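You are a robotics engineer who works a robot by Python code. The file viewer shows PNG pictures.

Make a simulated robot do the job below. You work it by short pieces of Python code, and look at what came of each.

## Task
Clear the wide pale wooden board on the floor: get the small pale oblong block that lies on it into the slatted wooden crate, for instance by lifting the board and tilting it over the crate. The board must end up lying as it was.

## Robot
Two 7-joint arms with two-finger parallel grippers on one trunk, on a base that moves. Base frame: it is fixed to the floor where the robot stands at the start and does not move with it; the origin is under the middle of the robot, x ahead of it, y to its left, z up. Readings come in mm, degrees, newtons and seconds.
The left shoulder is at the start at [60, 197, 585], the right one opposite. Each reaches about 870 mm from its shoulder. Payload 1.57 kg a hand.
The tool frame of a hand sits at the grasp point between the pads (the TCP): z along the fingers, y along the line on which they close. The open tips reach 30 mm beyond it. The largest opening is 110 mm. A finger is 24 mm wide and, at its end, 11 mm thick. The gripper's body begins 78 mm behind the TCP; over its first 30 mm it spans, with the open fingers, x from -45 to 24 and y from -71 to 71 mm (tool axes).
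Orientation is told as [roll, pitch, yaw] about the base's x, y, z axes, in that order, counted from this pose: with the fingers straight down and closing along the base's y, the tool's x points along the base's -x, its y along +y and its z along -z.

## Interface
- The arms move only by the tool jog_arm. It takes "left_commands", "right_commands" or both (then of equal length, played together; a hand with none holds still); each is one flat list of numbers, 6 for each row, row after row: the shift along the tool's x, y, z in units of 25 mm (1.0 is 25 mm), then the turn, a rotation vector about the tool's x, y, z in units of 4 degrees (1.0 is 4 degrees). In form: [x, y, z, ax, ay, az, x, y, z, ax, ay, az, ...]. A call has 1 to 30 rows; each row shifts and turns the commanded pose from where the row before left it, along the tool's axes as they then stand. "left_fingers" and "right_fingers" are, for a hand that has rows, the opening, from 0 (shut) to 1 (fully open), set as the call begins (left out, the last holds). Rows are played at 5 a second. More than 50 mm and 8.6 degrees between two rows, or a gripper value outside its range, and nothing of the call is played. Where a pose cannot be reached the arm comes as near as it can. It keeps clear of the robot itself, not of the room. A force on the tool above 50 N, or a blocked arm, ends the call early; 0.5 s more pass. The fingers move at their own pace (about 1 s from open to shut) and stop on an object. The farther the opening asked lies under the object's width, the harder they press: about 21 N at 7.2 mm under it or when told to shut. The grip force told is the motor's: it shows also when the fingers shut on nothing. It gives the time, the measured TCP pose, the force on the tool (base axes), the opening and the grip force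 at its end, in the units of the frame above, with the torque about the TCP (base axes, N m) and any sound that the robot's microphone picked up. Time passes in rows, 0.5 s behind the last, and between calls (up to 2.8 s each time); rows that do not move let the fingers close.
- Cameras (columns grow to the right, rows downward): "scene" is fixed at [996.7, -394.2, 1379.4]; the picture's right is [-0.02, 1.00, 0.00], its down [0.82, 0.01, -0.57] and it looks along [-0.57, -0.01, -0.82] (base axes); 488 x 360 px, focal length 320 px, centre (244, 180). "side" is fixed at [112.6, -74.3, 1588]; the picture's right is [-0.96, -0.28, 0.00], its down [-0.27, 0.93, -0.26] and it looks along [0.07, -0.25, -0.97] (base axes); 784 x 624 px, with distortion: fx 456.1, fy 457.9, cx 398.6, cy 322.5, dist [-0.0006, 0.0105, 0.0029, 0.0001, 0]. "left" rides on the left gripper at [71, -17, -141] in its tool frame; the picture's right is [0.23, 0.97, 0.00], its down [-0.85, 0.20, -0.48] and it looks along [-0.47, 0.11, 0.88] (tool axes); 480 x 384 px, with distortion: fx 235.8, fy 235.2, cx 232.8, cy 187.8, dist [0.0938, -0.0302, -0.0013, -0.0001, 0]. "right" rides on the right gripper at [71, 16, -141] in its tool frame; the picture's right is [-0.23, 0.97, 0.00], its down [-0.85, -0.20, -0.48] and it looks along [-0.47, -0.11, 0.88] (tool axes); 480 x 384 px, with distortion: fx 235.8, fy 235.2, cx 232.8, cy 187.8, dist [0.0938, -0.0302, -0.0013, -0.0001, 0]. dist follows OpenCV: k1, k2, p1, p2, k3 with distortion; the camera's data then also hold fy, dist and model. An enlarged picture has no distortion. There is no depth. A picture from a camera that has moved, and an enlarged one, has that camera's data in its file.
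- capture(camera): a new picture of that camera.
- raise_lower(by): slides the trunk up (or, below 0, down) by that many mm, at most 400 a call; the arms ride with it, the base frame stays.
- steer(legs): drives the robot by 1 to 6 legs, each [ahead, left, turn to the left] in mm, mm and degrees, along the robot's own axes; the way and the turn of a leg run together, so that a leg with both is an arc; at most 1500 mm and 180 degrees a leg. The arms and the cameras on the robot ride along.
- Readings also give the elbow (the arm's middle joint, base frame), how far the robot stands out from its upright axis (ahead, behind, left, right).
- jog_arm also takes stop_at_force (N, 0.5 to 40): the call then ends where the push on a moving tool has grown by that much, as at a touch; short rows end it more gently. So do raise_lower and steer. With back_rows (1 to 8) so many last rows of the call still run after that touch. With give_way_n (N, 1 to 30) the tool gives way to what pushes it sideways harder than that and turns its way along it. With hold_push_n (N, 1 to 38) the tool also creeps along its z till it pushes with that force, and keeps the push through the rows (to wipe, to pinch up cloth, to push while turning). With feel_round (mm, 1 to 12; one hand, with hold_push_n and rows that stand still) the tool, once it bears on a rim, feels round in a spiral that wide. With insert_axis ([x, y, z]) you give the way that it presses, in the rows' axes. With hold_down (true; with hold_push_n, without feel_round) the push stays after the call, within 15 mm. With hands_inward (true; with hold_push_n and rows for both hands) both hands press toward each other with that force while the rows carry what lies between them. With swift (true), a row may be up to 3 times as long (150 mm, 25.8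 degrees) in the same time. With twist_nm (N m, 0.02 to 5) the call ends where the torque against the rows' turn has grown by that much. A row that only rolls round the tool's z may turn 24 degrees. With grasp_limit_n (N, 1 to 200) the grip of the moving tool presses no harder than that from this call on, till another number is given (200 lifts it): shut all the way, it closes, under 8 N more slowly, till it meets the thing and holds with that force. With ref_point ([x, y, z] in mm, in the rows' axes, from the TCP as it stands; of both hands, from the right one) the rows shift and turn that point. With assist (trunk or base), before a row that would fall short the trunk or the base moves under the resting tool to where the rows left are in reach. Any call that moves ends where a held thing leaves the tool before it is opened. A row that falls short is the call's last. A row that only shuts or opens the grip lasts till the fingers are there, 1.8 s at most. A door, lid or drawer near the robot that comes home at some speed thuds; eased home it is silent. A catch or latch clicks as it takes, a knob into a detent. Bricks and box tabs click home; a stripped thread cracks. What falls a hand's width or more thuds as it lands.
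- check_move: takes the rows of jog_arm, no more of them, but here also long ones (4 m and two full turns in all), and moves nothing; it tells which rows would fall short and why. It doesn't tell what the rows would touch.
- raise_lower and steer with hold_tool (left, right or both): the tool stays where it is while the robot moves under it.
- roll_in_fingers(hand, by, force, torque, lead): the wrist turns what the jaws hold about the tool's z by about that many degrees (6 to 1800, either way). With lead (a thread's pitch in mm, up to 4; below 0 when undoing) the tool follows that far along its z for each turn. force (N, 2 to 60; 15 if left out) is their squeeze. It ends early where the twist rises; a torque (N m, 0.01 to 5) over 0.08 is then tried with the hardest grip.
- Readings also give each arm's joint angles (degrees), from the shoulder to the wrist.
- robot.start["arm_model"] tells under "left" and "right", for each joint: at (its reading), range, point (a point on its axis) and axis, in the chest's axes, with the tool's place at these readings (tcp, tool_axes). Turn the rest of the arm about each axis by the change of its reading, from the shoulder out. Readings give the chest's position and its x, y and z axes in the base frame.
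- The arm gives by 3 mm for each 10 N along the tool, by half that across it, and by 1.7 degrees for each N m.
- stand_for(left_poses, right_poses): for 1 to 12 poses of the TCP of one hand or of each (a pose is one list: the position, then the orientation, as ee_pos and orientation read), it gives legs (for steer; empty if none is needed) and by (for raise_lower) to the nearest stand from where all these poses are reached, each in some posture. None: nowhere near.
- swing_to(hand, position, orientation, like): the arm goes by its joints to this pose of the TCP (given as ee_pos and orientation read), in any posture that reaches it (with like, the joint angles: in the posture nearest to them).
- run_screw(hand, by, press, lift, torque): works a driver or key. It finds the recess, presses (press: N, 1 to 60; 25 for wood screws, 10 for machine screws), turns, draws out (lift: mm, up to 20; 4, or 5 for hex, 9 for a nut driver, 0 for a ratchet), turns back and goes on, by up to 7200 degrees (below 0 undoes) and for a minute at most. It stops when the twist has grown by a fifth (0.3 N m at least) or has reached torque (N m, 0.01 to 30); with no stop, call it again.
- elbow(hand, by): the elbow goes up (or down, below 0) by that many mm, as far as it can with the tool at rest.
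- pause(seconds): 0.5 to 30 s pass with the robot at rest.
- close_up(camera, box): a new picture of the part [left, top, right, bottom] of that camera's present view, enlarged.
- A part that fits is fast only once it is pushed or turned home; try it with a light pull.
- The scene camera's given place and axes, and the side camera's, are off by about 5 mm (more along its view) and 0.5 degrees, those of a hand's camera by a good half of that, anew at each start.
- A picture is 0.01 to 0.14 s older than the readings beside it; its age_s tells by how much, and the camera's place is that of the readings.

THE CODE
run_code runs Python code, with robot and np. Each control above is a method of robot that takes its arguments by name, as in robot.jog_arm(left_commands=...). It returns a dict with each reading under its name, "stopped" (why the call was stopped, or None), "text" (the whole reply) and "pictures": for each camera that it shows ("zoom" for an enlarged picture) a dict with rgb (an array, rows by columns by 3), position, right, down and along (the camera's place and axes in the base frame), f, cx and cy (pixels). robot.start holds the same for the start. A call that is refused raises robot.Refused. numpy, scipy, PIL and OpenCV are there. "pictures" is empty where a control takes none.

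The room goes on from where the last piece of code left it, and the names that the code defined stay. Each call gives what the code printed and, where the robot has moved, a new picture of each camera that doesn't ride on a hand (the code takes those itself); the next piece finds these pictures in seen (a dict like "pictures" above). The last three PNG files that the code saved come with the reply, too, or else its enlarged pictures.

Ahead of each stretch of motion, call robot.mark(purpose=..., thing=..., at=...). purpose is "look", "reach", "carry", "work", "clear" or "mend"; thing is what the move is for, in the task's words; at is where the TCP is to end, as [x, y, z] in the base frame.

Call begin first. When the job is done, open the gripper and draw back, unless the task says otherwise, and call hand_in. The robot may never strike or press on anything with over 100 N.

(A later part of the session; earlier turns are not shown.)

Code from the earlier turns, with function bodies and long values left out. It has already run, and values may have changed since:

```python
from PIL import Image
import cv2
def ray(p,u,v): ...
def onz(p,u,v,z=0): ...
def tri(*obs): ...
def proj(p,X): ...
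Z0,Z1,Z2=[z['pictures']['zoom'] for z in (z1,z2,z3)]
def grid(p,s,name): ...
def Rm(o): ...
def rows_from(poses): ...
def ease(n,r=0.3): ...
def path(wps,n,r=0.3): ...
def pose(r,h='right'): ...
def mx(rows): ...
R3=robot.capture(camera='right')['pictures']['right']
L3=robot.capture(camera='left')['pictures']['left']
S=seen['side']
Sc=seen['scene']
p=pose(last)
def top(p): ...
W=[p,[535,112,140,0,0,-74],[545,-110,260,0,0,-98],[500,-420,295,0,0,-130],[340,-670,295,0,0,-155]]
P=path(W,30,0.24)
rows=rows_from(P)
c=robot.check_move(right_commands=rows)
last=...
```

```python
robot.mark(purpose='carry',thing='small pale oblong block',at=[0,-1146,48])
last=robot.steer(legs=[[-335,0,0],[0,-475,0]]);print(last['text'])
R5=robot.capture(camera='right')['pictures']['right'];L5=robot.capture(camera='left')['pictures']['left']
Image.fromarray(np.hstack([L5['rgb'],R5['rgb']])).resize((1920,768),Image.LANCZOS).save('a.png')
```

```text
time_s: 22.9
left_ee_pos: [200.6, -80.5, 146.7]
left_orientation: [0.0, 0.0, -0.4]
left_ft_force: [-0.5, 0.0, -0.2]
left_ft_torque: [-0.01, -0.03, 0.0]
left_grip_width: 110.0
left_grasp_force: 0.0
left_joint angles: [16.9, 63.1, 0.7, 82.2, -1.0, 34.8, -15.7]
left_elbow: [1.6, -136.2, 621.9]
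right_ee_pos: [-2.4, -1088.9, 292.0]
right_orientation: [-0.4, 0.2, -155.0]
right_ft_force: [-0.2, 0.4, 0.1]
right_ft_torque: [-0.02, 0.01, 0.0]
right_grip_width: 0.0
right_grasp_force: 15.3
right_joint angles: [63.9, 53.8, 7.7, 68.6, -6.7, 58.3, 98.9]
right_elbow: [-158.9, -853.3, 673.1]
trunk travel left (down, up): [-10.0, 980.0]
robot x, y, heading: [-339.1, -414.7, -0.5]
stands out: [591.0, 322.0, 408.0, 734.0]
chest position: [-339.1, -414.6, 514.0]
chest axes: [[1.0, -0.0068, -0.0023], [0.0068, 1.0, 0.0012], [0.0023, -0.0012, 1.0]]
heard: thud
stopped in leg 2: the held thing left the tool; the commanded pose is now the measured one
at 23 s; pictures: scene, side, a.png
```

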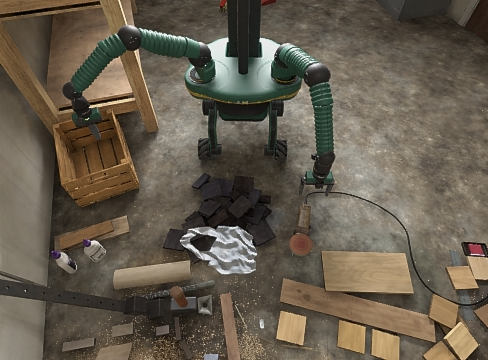

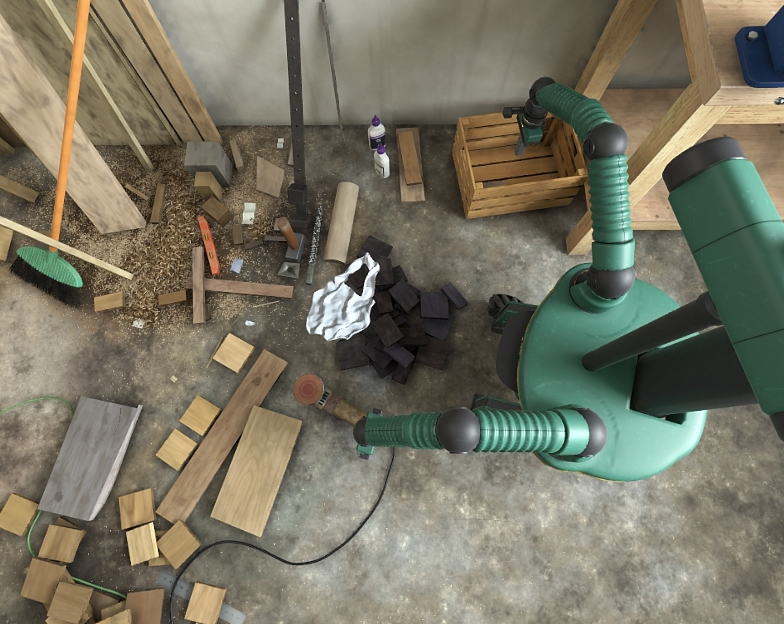

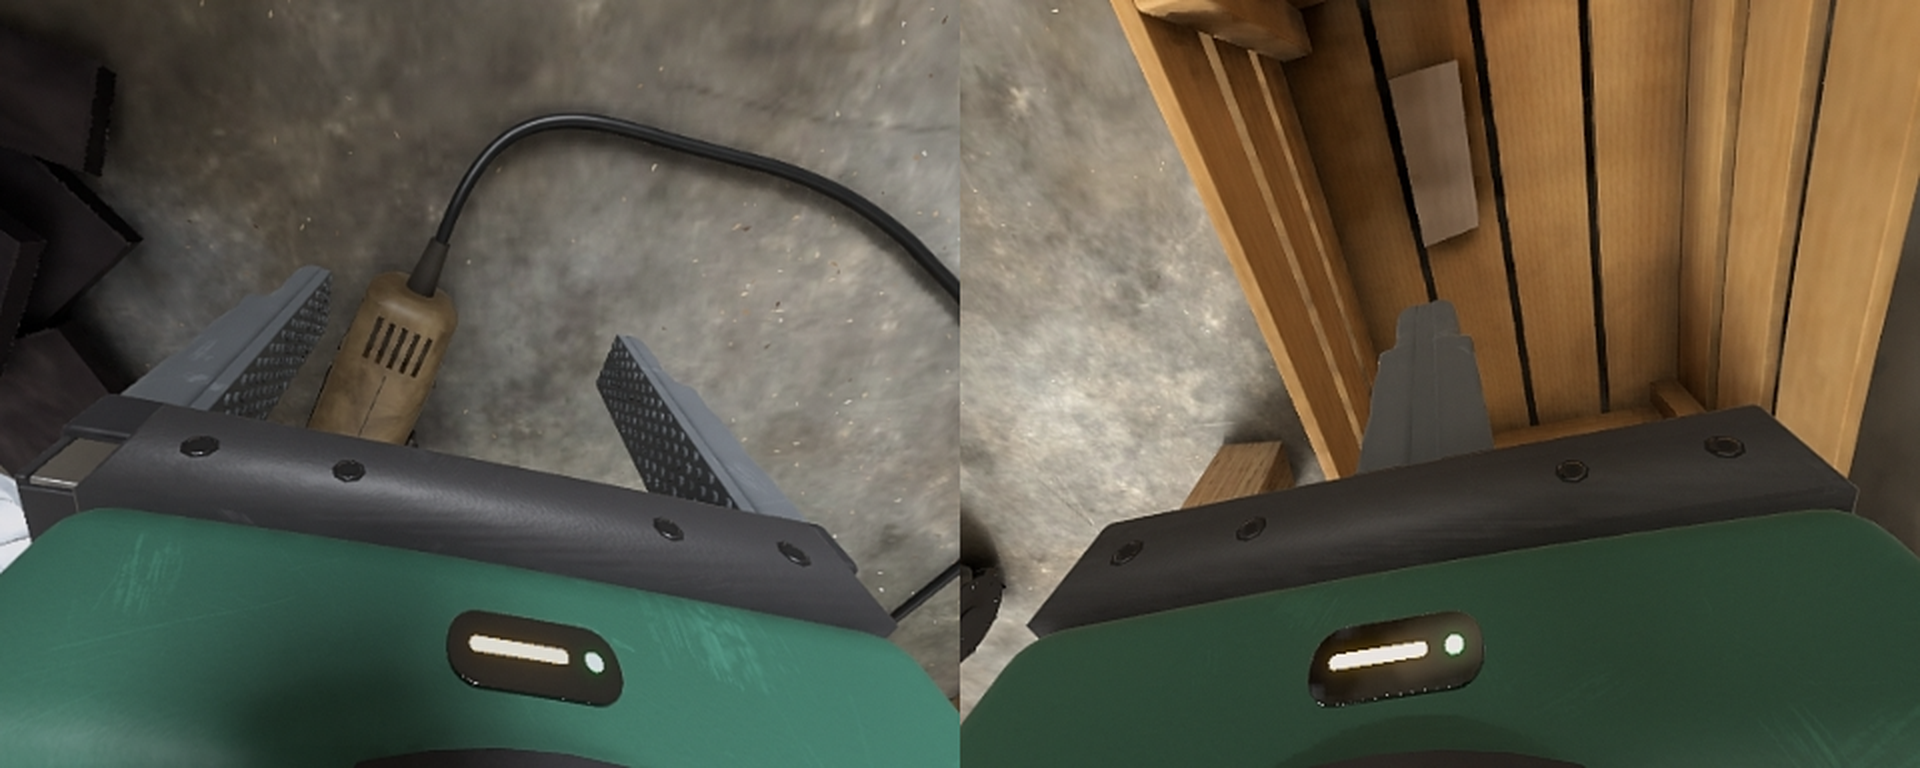

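```python
Q=np.array([onz(R5,(u-960)/2,v/2,32) for u,v in [(1390,80),(1456,60),(1478,226),(1427,247)]]);print(Q.round(),Q.mean(0).round(),np.linalg.norm(Q-np.roll(Q,1,0),axis=1).round())
a=robot.close_up(camera='right',box=[140,0,340,160])['pictures']['zoom']
Image.fromarray(a['rgb']).resize((960,768),Image.LANCZOS).save('a.png')
n2=robot.close_up(camera='side',box=[430,80,630,250])['pictures']['zoom']
n1=robot.close_up(camera='side',box=[170,380,360,560])['pictures']['zoom']
Image.fromarray(np.hstack([Z2['rgb'],n2['rgb']])).save('b.png');Image.fromarray(np.hstack([Z1['rgb'],n1['rgb']])).save('c.png')
p=pose(last)
P=path([p,[25,-930,340,0,0,-143]],8);rows=rows_from(P);print(mx(rows));print(robot.check_move(right_commands=rows)['text'])
```

```text
[[   82. -1041.    32.]
 [  102. -1084.    32.]
 [    0. -1127.    32.]
 [  -24. -1090.    32.]] [   40. -1085.    32.] [117.  47. 111.  45.]
(np.float64(29.689030164536035), np.float64(2.1190590325546355))
every row is in reach
at 23 s; pictures: scene, side, a.png, b.png, c.png
```

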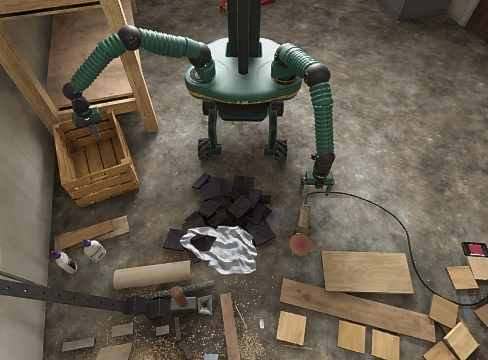

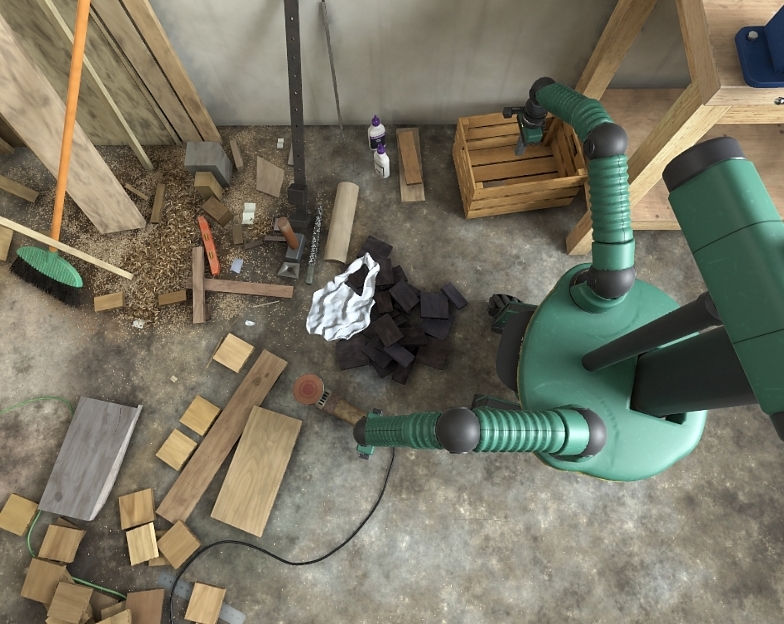

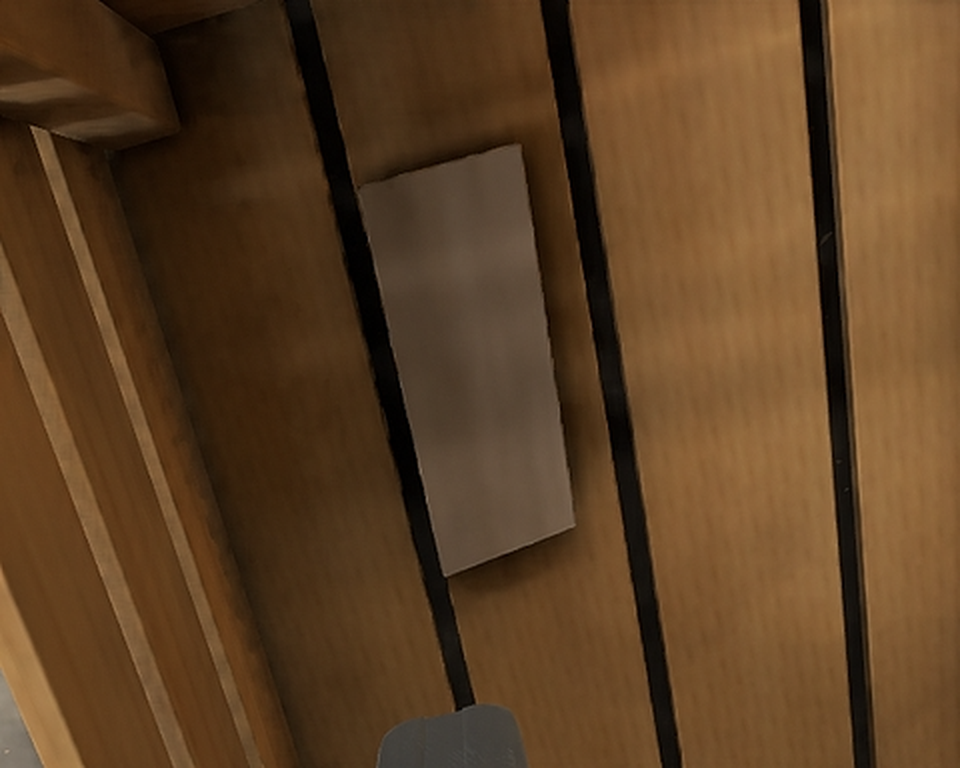

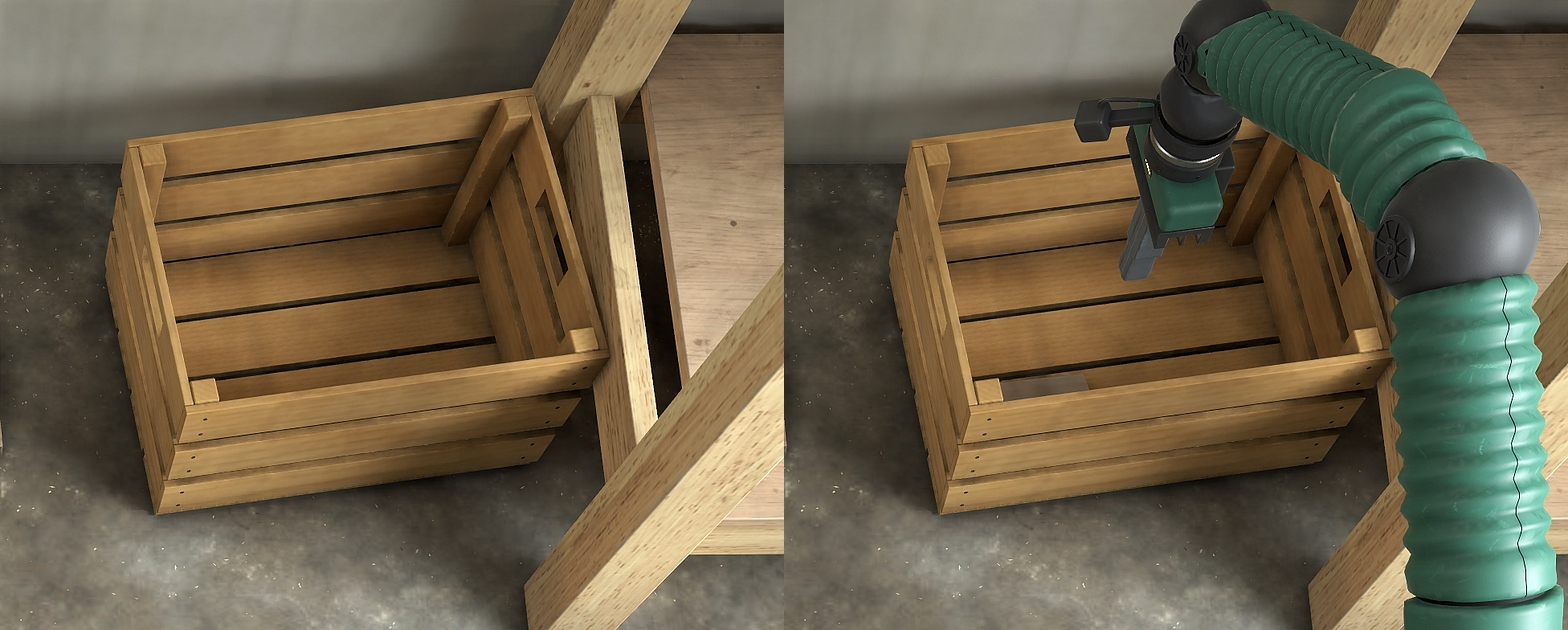

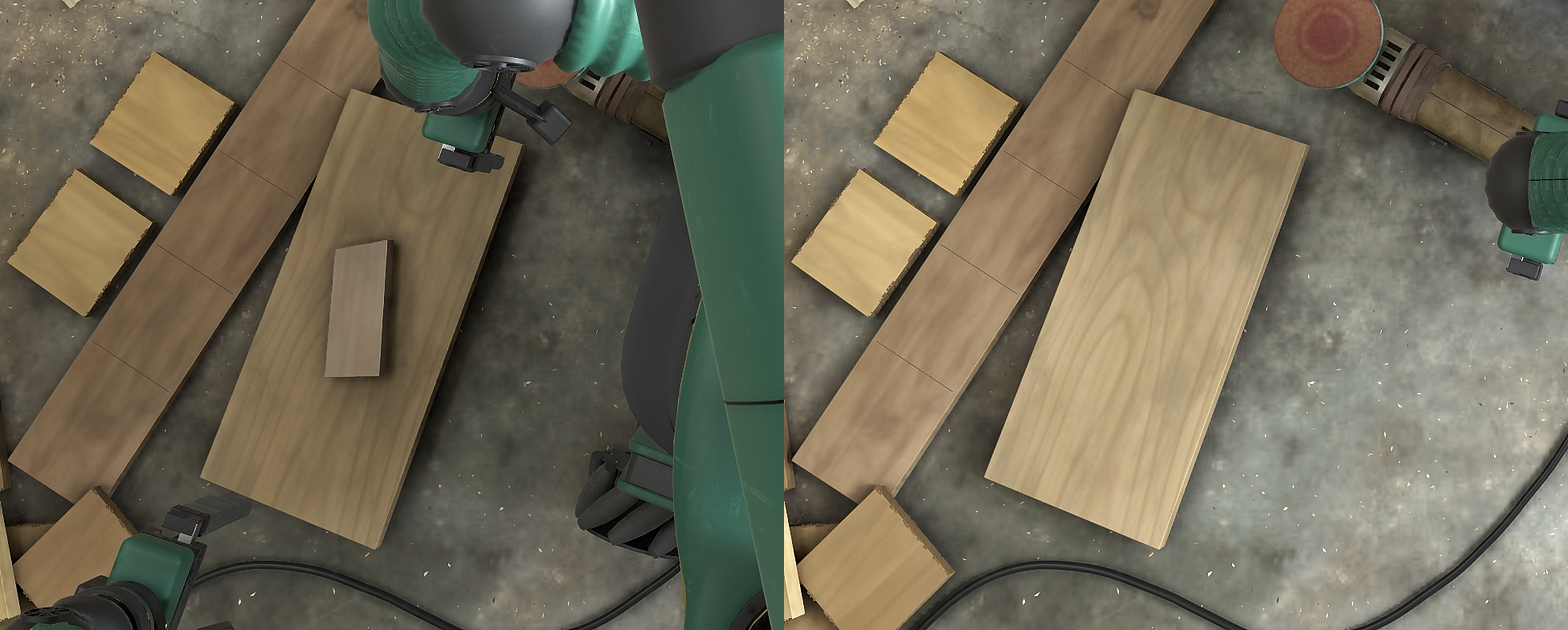

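```python
robot.mark(purpose='clear',thing='slatted wooden crate',at=[25,-930,340])
last=robot.jog_arm(right_commands=rows,right_fingers=1.0);print(last['text'])
n2=robot.close_up(camera='side',box=[430,80,630,250])['pictures']['zoom']
Image.fromarray(n2['rgb']).save('a.png')
```

```text
time_s: 25.0
left_ee_pos: [200.6, -80.4, 146.7]
left_orientation: [0.0, 0.0, -0.4]
left_ft_force: [0.0, -0.3, -0.8]
left_ft_torque: [0.02, 0.03, -0.02]
left_grip_width: 110.0
left_grasp_force: 0.1
left_joint angles: [16.8, 63.0, 0.7, 82.2, -1.0, 34.8, -15.7]
left_elbow: [1.7, -133.5, 623.7]
right_ee_pos: [22.2, -929.9, 337.2]
right_orientation: [0.2, 0.3, -143.2]
right_ft_force: [0.4, 0.1, 0.4]
right_ft_torque: [0.01, 0.02, -0.03]
right_grip_width: 110.0
right_grasp_force: 0.0
right_joint angles: [55.9, 30.6, 12.3, 102.6, -8.0, 47.4, 102.9]
right_elbow: [-172.0, -762.1, 763.6]
right joints allow a turn about the tool's z of: [120.0, -320.0]
trunk travel left (down, up): [-10.0, 980.0]
robot x, y, heading: [-339.1, -414.7, -0.5]
stands out: [591.0, 323.0, 408.0, 578.0]
chest position: [-337.9, -413.8, 513.2]
chest axes: [[1.0, -0.0068, -0.0023], [0.0068, 1.0, 0.0006], [0.0023, -0.0007, 1.0]]
at 25 s; pictures: scene, side, a.png
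```

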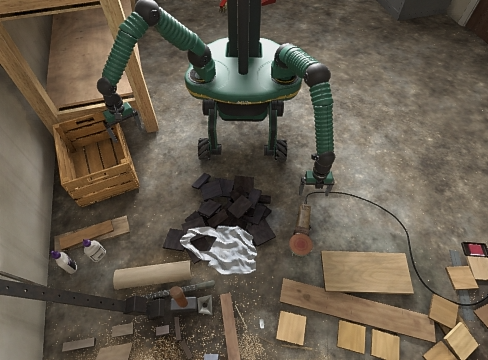

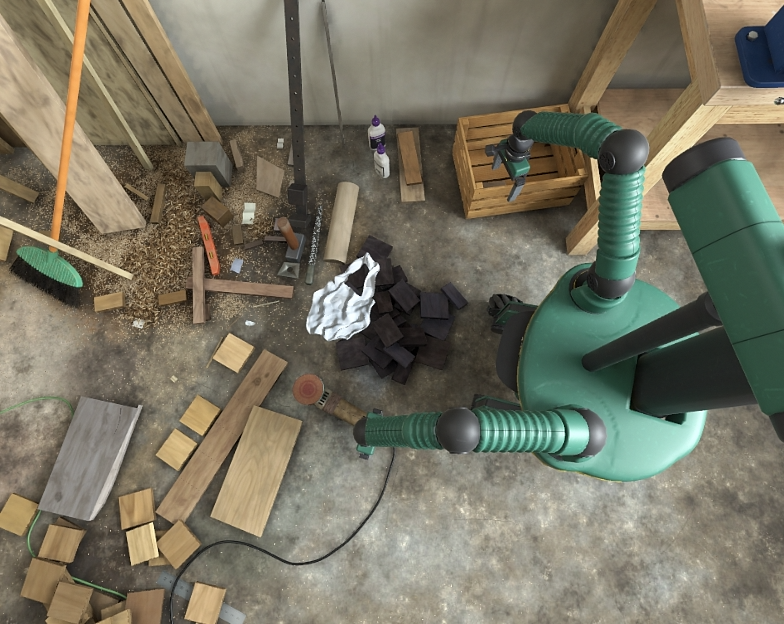

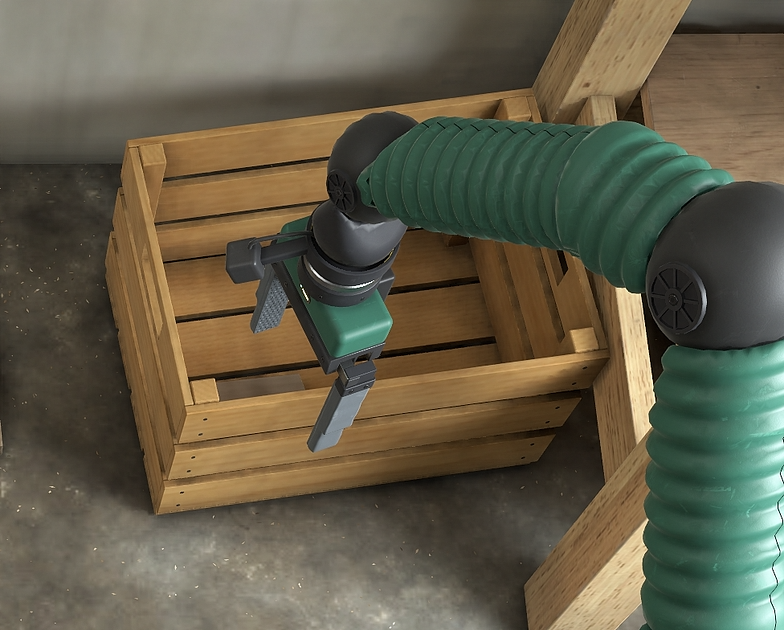

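Request:
hand_in()

```text
Handed in.
```

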